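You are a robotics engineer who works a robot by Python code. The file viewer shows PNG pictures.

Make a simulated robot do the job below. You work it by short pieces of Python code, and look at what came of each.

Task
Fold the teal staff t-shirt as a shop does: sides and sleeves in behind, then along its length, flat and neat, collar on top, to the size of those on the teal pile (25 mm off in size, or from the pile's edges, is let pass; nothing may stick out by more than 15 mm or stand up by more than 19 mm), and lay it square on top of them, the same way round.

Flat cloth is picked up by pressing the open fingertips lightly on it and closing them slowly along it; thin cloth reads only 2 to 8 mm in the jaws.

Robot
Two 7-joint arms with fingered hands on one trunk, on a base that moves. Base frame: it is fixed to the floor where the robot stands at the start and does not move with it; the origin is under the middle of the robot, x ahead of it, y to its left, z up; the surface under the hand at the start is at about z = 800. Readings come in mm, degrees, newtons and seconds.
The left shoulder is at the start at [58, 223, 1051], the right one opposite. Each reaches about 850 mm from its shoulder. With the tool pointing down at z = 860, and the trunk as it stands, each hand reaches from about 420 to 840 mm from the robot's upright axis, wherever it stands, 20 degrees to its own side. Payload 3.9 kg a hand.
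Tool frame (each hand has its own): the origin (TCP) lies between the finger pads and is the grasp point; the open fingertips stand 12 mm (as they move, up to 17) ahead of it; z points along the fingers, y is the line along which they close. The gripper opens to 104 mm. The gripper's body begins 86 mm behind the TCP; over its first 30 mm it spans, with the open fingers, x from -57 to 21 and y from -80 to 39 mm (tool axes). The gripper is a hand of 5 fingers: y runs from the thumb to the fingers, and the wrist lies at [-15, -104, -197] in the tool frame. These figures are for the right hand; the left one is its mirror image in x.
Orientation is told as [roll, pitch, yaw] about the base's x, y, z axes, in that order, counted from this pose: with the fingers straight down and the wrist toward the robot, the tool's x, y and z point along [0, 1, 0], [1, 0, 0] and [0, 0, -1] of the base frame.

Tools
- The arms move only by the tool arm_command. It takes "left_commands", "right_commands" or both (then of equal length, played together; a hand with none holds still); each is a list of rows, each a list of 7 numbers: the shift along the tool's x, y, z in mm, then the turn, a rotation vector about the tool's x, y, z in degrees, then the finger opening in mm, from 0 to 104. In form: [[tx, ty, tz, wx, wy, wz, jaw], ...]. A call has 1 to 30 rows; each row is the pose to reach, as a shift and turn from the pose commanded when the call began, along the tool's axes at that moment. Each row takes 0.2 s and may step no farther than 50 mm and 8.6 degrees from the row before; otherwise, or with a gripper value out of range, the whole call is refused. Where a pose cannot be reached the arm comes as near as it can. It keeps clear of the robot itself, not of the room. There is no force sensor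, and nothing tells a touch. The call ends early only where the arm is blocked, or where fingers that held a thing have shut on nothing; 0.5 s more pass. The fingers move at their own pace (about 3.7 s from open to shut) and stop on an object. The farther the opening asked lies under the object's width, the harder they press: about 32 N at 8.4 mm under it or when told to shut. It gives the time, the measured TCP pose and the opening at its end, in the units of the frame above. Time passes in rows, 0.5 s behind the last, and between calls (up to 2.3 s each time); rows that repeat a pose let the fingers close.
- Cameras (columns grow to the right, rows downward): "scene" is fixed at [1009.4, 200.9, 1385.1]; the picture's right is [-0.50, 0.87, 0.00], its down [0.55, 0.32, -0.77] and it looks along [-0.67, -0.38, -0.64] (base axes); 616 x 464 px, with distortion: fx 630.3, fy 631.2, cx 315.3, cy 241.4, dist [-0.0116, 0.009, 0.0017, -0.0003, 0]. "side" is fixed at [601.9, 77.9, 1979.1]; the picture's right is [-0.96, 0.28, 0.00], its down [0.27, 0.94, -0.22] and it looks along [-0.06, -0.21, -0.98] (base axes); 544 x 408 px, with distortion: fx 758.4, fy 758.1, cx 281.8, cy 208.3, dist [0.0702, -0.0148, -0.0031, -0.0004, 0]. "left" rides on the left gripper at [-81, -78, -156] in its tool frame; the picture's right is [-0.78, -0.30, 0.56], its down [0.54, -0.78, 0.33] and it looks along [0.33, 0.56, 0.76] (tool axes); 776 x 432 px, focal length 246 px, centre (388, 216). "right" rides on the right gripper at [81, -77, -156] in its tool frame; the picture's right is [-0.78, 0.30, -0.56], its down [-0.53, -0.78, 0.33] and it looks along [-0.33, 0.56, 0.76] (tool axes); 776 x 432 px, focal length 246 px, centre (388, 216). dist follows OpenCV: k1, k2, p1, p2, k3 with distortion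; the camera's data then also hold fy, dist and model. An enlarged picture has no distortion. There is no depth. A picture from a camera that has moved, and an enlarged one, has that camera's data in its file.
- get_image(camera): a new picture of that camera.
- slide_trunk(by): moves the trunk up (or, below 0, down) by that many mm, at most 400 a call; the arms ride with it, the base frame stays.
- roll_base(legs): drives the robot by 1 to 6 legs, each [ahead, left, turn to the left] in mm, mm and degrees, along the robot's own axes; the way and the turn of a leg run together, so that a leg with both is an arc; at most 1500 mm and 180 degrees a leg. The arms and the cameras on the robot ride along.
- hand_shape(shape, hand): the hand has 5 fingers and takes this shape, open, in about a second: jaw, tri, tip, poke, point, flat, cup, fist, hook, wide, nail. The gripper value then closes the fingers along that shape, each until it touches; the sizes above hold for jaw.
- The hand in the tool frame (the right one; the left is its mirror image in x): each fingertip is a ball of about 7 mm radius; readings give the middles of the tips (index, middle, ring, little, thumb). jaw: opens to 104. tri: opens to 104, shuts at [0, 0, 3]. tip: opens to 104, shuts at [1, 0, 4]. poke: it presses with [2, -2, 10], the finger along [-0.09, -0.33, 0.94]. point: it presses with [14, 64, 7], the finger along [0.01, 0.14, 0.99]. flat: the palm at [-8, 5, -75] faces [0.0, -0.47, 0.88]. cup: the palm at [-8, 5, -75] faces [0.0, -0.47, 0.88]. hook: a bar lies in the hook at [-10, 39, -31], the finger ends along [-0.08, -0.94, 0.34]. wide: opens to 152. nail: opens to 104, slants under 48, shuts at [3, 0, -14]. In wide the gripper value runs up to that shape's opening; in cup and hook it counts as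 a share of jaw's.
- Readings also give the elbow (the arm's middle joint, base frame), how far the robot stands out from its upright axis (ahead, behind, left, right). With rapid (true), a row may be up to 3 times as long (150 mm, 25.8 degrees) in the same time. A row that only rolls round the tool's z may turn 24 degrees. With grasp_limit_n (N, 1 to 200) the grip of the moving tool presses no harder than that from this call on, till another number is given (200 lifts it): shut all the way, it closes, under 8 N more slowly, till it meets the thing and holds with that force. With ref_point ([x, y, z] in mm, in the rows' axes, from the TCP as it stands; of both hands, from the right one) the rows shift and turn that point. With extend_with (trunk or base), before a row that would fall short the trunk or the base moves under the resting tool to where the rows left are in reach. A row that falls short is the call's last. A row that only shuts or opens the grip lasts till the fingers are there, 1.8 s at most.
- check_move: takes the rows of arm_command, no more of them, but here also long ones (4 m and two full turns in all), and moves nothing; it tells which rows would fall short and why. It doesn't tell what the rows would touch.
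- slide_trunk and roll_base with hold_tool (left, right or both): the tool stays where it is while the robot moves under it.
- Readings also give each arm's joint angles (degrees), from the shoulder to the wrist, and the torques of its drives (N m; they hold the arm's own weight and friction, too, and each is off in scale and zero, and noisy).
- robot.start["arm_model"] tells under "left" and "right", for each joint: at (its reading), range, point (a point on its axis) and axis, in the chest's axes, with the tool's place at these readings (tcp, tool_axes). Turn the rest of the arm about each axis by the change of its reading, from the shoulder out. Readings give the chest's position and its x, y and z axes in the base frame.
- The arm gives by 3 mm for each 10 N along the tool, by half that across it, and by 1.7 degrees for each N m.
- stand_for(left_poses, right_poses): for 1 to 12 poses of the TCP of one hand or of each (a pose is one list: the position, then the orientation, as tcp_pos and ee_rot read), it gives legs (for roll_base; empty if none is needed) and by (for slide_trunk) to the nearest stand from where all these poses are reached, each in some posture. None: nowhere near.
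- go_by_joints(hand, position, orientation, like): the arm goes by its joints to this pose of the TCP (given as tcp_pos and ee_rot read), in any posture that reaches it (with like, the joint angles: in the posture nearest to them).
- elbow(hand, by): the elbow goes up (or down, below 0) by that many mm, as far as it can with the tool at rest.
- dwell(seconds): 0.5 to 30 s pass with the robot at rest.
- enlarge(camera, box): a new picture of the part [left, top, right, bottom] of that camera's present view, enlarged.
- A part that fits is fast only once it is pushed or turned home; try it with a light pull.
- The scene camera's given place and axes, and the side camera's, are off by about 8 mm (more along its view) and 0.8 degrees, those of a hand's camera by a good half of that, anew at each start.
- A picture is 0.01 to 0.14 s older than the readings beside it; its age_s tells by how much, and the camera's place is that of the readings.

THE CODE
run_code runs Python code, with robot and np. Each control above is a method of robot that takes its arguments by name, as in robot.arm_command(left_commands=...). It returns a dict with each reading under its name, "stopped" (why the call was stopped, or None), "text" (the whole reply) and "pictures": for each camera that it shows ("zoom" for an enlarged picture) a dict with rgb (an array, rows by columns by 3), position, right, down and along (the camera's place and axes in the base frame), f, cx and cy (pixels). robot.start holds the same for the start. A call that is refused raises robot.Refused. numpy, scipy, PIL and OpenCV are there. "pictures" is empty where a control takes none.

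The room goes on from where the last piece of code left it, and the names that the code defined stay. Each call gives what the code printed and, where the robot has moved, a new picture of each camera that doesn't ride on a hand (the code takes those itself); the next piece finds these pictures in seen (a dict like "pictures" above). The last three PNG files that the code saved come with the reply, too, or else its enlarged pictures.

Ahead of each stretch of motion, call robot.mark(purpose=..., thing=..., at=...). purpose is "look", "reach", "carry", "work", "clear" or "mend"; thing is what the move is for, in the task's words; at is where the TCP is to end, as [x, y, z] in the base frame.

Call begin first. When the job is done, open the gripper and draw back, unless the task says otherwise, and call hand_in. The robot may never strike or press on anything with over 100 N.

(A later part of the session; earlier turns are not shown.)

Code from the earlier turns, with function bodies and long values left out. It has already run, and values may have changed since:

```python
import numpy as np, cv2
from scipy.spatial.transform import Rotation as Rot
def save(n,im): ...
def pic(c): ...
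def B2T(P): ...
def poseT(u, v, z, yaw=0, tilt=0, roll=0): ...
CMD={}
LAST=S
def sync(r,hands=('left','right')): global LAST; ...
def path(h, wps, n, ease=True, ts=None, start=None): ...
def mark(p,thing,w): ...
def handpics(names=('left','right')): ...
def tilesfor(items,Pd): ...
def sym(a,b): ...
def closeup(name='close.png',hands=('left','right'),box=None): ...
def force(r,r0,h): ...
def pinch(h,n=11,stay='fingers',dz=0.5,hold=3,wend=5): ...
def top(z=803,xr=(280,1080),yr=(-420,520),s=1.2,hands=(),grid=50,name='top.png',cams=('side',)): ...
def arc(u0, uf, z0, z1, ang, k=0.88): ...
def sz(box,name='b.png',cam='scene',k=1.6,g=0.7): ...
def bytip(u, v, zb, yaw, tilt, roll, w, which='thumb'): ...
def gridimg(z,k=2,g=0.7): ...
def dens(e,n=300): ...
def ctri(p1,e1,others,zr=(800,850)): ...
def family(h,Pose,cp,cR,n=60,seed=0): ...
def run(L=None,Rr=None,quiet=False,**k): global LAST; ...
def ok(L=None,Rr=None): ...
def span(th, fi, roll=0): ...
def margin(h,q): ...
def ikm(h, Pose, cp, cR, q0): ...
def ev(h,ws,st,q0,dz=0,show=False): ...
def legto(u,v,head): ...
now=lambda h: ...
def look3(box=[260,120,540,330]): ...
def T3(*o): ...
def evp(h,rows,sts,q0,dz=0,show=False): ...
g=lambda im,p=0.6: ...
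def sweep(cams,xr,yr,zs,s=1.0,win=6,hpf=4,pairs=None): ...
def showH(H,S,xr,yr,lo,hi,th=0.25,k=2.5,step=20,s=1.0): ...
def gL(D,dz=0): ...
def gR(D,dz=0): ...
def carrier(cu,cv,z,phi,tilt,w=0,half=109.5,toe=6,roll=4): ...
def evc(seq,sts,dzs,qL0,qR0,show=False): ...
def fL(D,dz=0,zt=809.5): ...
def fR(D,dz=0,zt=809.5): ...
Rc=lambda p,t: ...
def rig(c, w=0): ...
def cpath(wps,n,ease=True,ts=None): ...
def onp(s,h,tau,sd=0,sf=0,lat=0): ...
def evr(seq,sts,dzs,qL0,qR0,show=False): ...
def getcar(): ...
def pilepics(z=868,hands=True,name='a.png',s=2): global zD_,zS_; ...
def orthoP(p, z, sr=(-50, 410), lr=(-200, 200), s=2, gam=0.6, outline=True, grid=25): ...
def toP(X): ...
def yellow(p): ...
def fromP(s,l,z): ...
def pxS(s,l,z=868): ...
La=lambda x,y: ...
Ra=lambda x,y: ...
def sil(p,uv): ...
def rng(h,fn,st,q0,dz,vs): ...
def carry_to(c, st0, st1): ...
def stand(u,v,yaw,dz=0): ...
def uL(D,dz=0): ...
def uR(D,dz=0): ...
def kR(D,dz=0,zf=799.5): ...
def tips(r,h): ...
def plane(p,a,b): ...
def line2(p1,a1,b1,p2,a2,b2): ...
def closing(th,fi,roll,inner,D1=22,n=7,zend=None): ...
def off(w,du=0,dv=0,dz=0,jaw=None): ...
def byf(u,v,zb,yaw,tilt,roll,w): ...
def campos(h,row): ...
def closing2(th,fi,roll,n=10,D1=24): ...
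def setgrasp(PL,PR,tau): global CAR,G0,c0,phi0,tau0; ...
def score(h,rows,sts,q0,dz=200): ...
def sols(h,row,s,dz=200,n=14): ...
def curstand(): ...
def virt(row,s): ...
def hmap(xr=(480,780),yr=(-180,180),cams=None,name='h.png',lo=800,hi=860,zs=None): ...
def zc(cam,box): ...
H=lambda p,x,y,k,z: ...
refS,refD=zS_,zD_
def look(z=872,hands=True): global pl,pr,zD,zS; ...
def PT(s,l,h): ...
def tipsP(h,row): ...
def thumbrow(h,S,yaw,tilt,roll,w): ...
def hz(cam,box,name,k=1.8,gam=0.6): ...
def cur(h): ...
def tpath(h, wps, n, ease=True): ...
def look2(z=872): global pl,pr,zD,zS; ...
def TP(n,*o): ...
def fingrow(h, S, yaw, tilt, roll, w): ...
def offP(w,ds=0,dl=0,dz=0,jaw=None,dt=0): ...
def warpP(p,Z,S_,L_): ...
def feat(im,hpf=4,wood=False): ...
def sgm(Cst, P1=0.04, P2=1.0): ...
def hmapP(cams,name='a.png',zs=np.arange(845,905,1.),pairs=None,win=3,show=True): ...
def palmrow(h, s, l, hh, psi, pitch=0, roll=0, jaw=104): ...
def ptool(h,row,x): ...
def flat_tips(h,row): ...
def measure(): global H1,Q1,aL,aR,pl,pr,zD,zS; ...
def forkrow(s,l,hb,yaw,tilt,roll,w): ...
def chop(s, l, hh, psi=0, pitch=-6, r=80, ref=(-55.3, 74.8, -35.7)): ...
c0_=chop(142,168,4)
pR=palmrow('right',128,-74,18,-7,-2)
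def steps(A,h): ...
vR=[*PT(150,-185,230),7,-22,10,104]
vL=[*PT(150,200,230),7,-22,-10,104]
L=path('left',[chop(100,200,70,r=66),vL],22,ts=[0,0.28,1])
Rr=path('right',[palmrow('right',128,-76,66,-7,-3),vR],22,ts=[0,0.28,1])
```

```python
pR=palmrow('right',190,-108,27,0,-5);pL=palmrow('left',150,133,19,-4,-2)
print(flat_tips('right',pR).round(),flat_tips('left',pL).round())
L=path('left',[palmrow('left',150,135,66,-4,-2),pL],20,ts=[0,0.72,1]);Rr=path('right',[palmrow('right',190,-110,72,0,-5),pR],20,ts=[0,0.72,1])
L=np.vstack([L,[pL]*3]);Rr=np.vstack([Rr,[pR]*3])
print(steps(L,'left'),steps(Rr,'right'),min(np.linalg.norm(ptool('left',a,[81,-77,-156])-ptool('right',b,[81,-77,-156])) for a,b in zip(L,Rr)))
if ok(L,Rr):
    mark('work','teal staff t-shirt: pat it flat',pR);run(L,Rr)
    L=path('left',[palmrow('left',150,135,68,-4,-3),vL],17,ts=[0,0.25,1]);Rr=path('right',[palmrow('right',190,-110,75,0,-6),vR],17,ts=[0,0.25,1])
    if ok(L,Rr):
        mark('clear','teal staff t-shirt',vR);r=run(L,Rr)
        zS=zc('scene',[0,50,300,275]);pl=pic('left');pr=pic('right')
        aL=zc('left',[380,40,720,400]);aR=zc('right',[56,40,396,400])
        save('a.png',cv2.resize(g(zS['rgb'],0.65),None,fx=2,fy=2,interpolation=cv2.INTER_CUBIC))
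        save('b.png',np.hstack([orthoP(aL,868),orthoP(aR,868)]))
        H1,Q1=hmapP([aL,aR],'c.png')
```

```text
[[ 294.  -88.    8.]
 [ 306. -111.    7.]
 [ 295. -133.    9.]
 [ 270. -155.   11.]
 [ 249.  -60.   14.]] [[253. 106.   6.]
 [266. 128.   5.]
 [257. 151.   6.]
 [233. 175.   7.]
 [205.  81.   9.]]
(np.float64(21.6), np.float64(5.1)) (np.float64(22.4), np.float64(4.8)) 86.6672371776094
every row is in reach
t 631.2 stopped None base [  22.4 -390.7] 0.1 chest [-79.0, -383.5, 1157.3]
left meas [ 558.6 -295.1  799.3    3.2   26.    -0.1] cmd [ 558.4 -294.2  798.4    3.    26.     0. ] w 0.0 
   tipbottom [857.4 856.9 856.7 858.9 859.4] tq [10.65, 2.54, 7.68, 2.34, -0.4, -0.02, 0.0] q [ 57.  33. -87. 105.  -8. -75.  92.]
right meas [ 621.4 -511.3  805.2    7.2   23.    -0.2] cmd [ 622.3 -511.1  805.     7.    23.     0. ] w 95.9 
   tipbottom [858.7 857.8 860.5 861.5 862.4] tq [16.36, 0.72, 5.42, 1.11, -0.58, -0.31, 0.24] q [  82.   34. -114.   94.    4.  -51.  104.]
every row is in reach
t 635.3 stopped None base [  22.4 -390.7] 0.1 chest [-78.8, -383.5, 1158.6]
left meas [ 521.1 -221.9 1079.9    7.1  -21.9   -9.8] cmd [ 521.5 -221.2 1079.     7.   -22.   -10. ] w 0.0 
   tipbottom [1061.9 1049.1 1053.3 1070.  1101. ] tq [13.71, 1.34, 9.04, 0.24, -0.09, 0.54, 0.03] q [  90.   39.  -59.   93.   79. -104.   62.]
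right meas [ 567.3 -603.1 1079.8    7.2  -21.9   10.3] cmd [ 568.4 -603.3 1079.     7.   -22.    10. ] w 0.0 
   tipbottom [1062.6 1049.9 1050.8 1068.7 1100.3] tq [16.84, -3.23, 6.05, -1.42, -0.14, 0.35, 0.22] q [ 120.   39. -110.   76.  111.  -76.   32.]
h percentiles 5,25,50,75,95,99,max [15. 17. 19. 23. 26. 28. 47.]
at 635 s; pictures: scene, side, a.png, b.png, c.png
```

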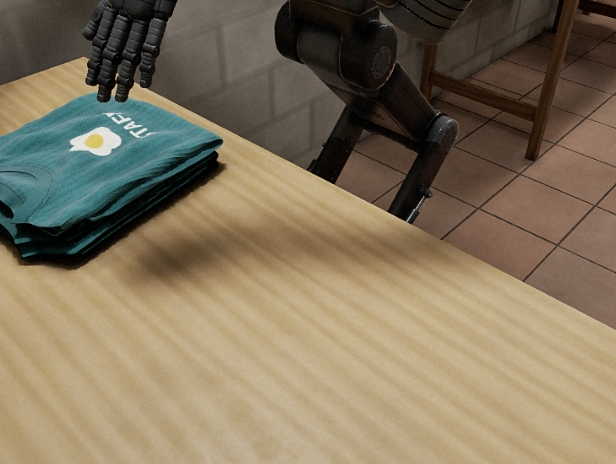

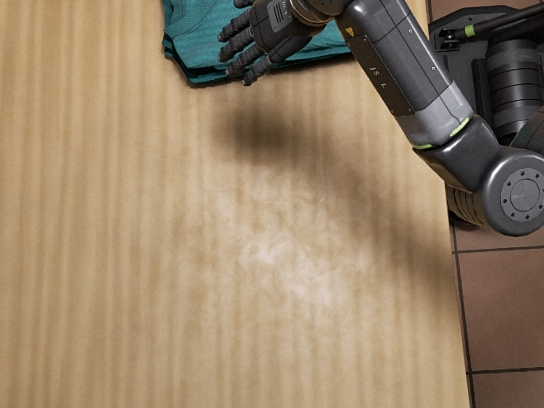

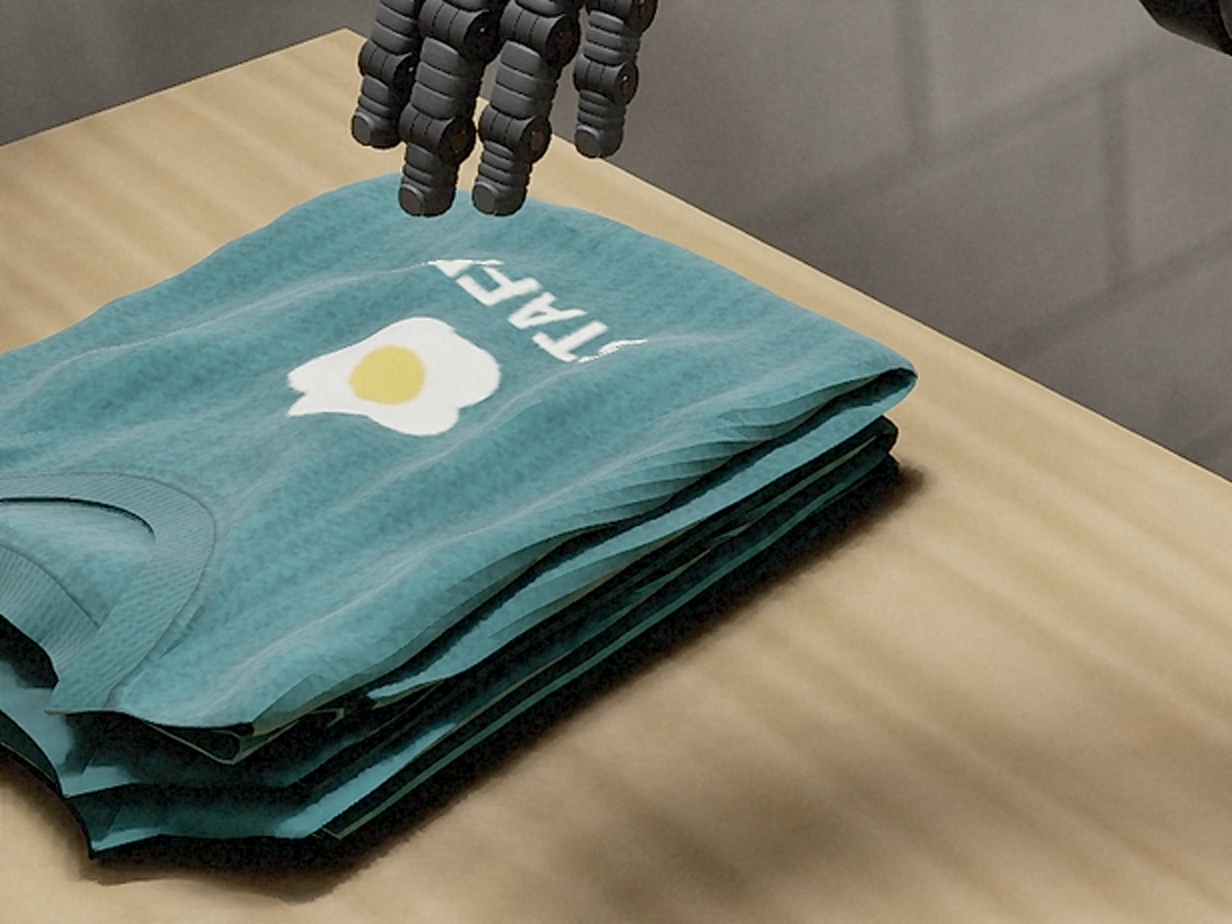

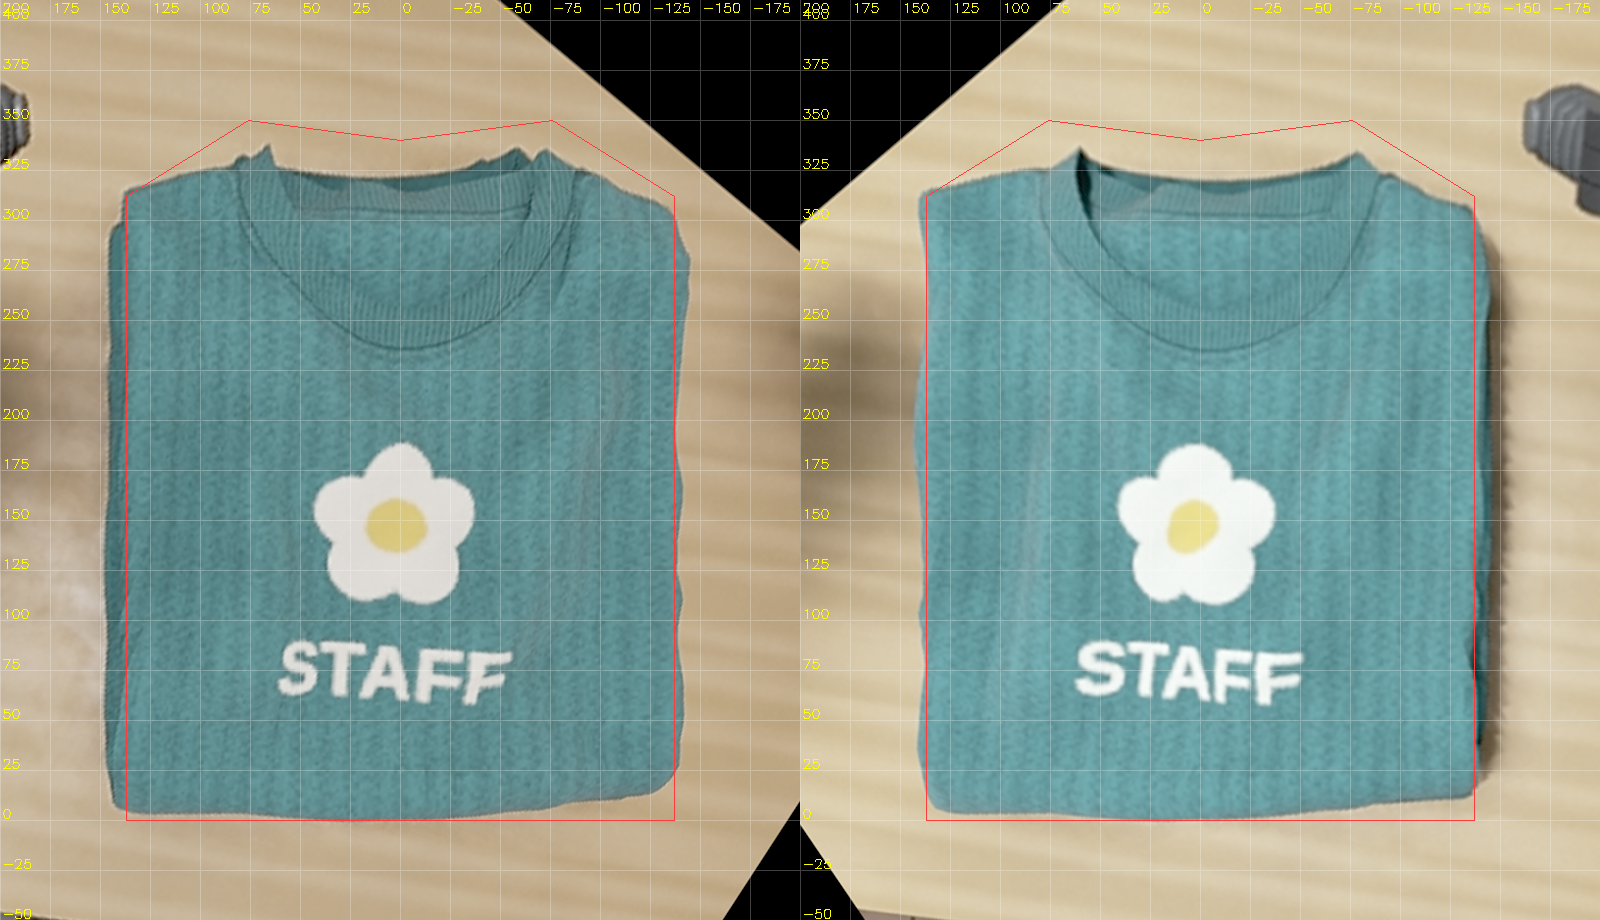

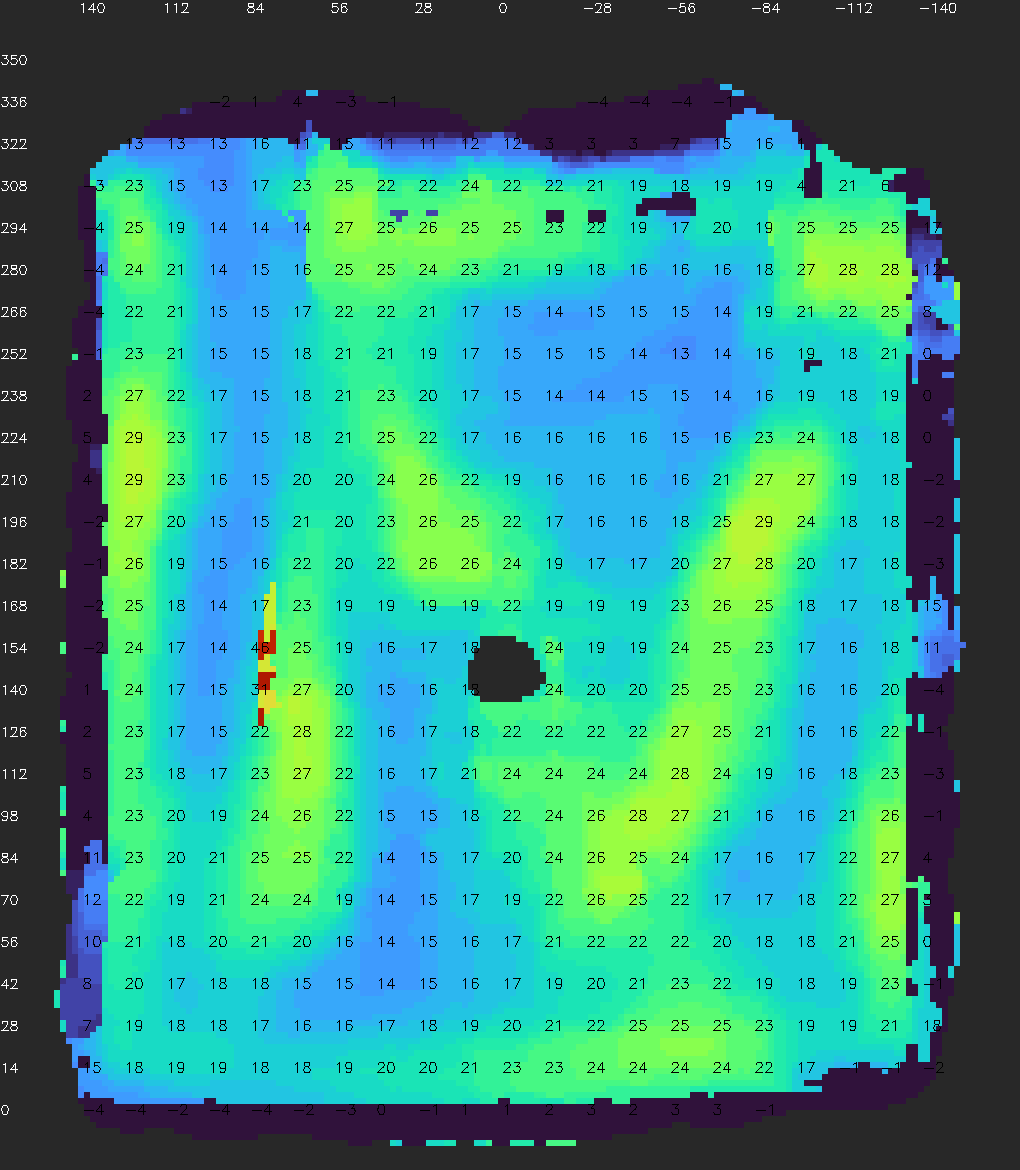

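```python
H3,Q3=hmapP([aL,aR,zS],'c.png',win=4)
for Hm,nm in((H1,'hand cams'),(H3,'with scene')):
    print(nm);print(Hm[(370-176)//2:(370-126)//2:5,(170-96)//2:(170-68)//2].astype(int))
r=robot.hand_shape(shape='jaw',hand='left');r=robot.hand_shape(shape='jaw',hand='right');sync(r);print(r['left_gripper_width'],r['right_gripper_width'])
zS2=zc('scene',[0,50,300,275]);save('a.png',cv2.resize(g(zS2['rgb'],0.65),None,fx=2,fy=2,interpolation=cv2.INTER_CUBIC))
pl=pic('left');pr=pic('right');save('b.png',cv2.resize(np.vstack([g(pl['rgb'],0.7),g(pr['rgb'],0.7)]),None,fx=1.4,fy=1.4,interpolation=cv2.INTER_CUBIC))
```

```text
h percentiles 5,25,50,75,95,99,max [15. 17. 20. 24. 28. 29. 48.]
hand cams
[[14 15 15 15 15 16 17 18 30 20 22 23 23 23]
 [15 15 15 16 16 17 17 30 30 22 23 23 24 23]
 [14 15 15 16 17 18 46 46 46 24 24 24 25 24]
 [15 15 16 17 18 19 47 47 47 24 24 25 25 25]
 [16 16 17 18 18 19 31 32 32 30 27 29 29 28]]
with scene
[[16 16 16 16 16 17 17 18 22 22 22 22 22 22]
 [16 16 16 16 17 17 17  6 25 25 25 24 24 24]
 [16 16 16 17 17 18  7  7 26 26 26 25 25 25]
 [16 16 16 18 19 19 19  7 26 26 26 26 26 26]
 [17 17 18 18 19 19  8  8  8 26 31 31 31  8]]
100.6 100.1
at 637 s; pictures: scene, side, c.png, a.png, b.png
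```

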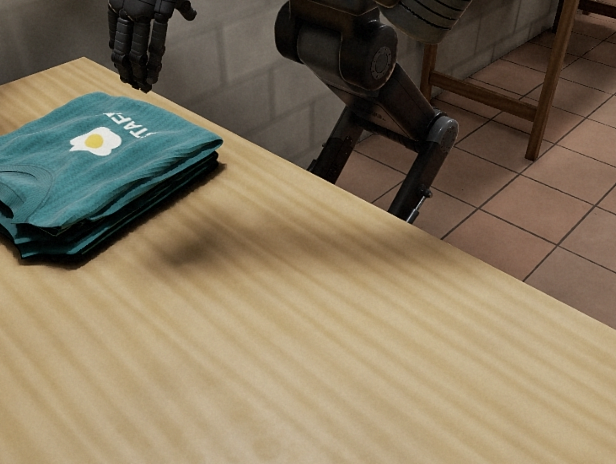

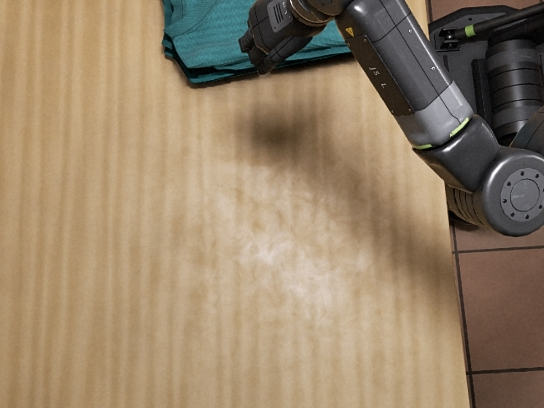

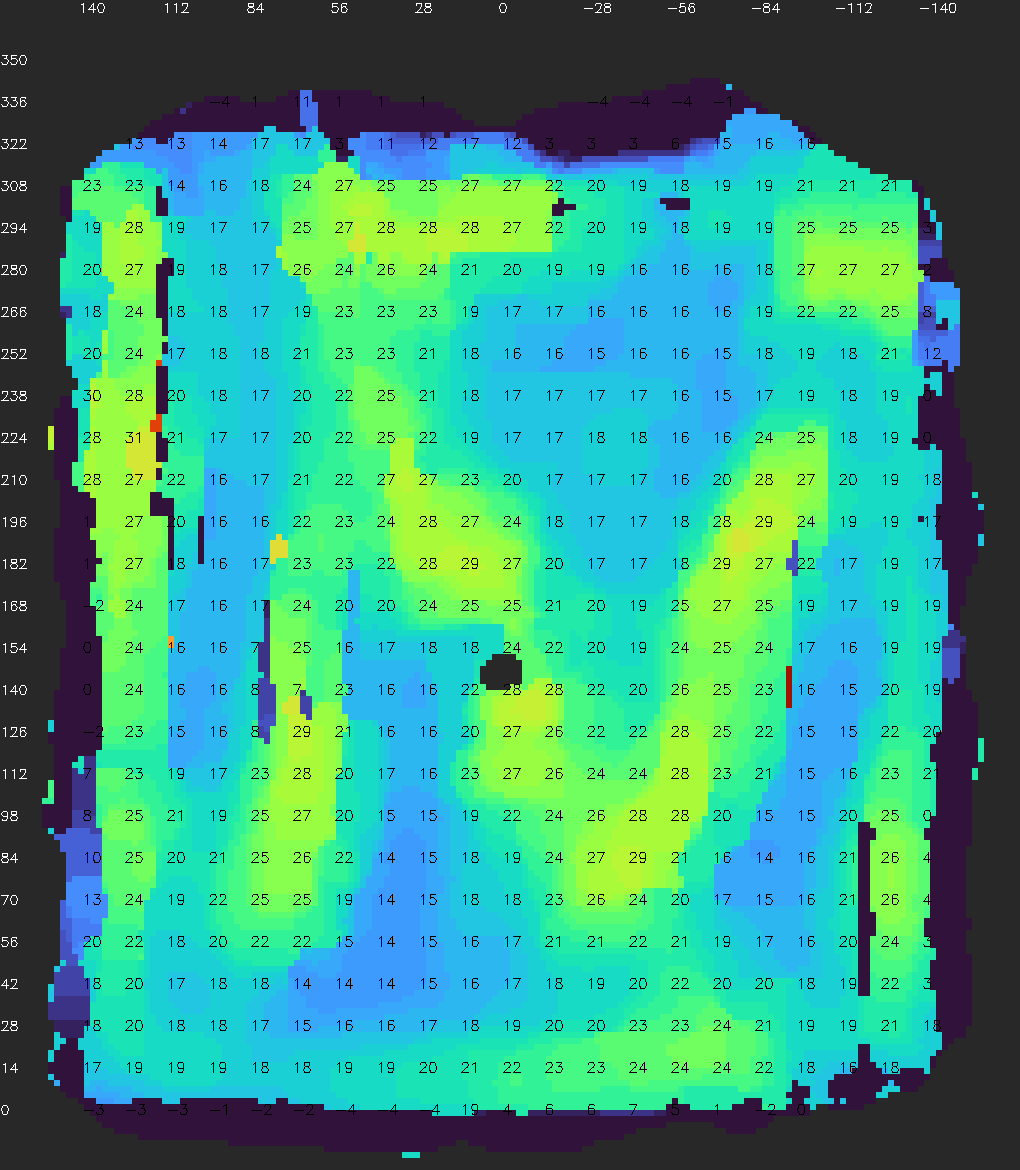

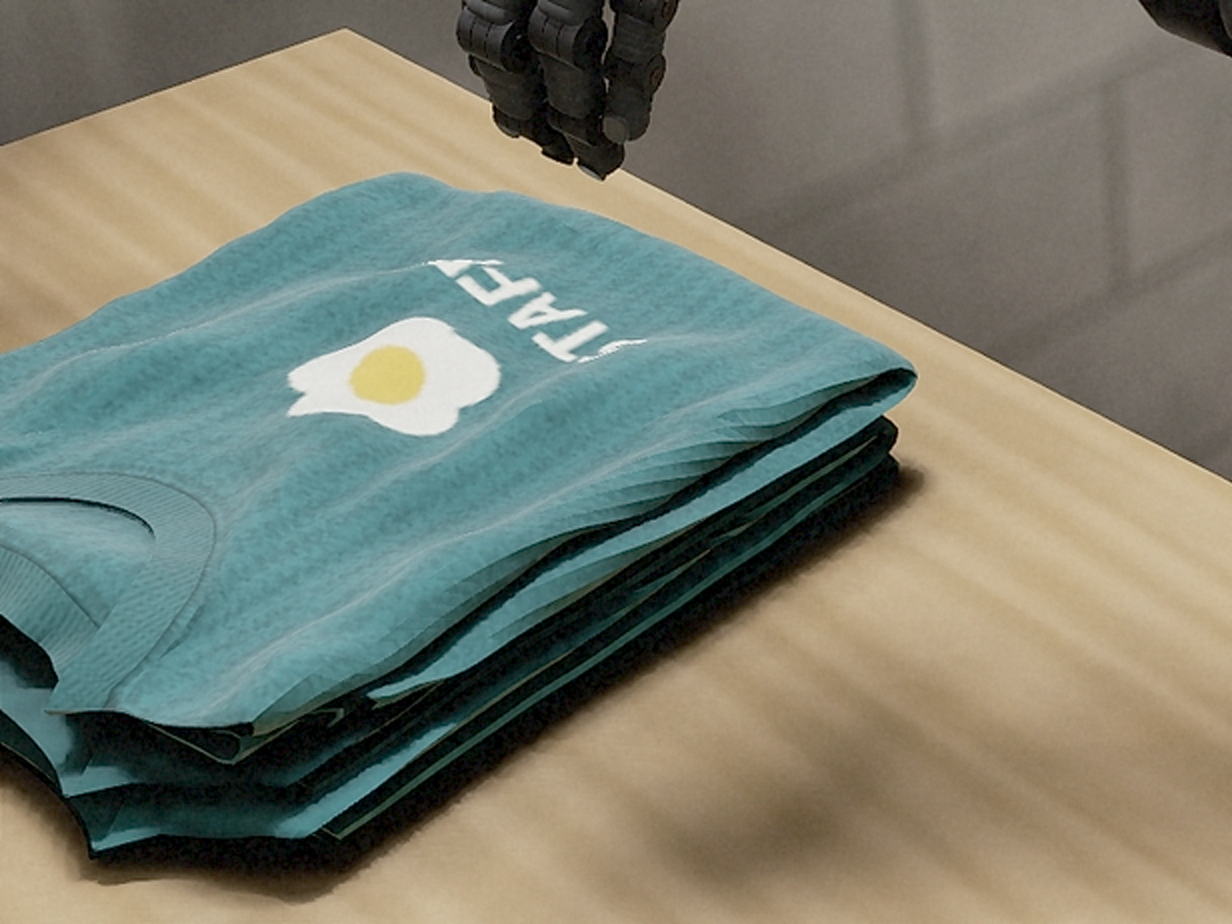

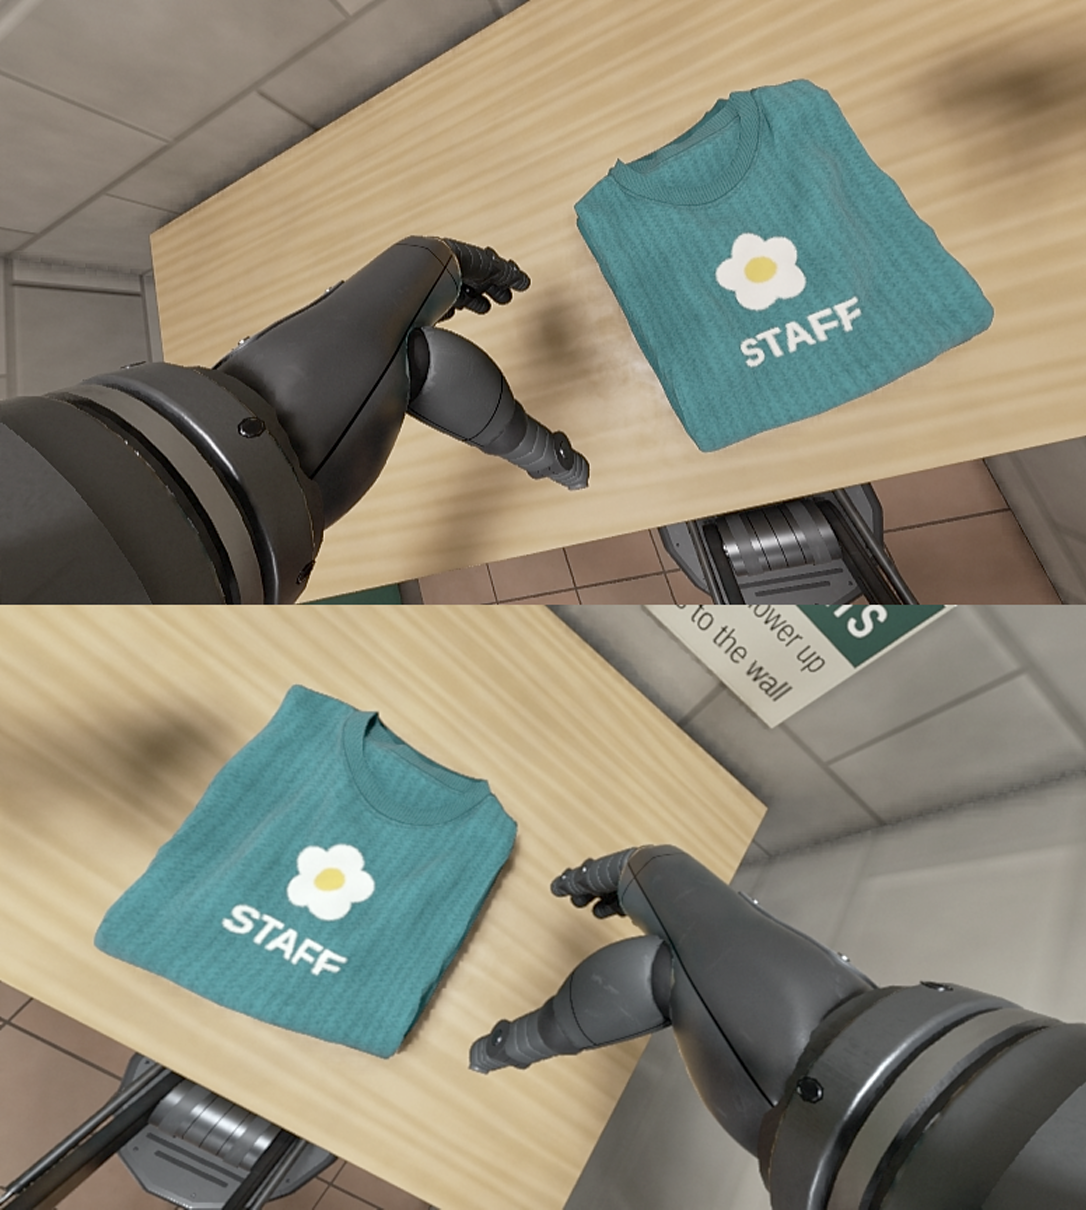

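Request:
hand_in()

```text
Handed in.
```

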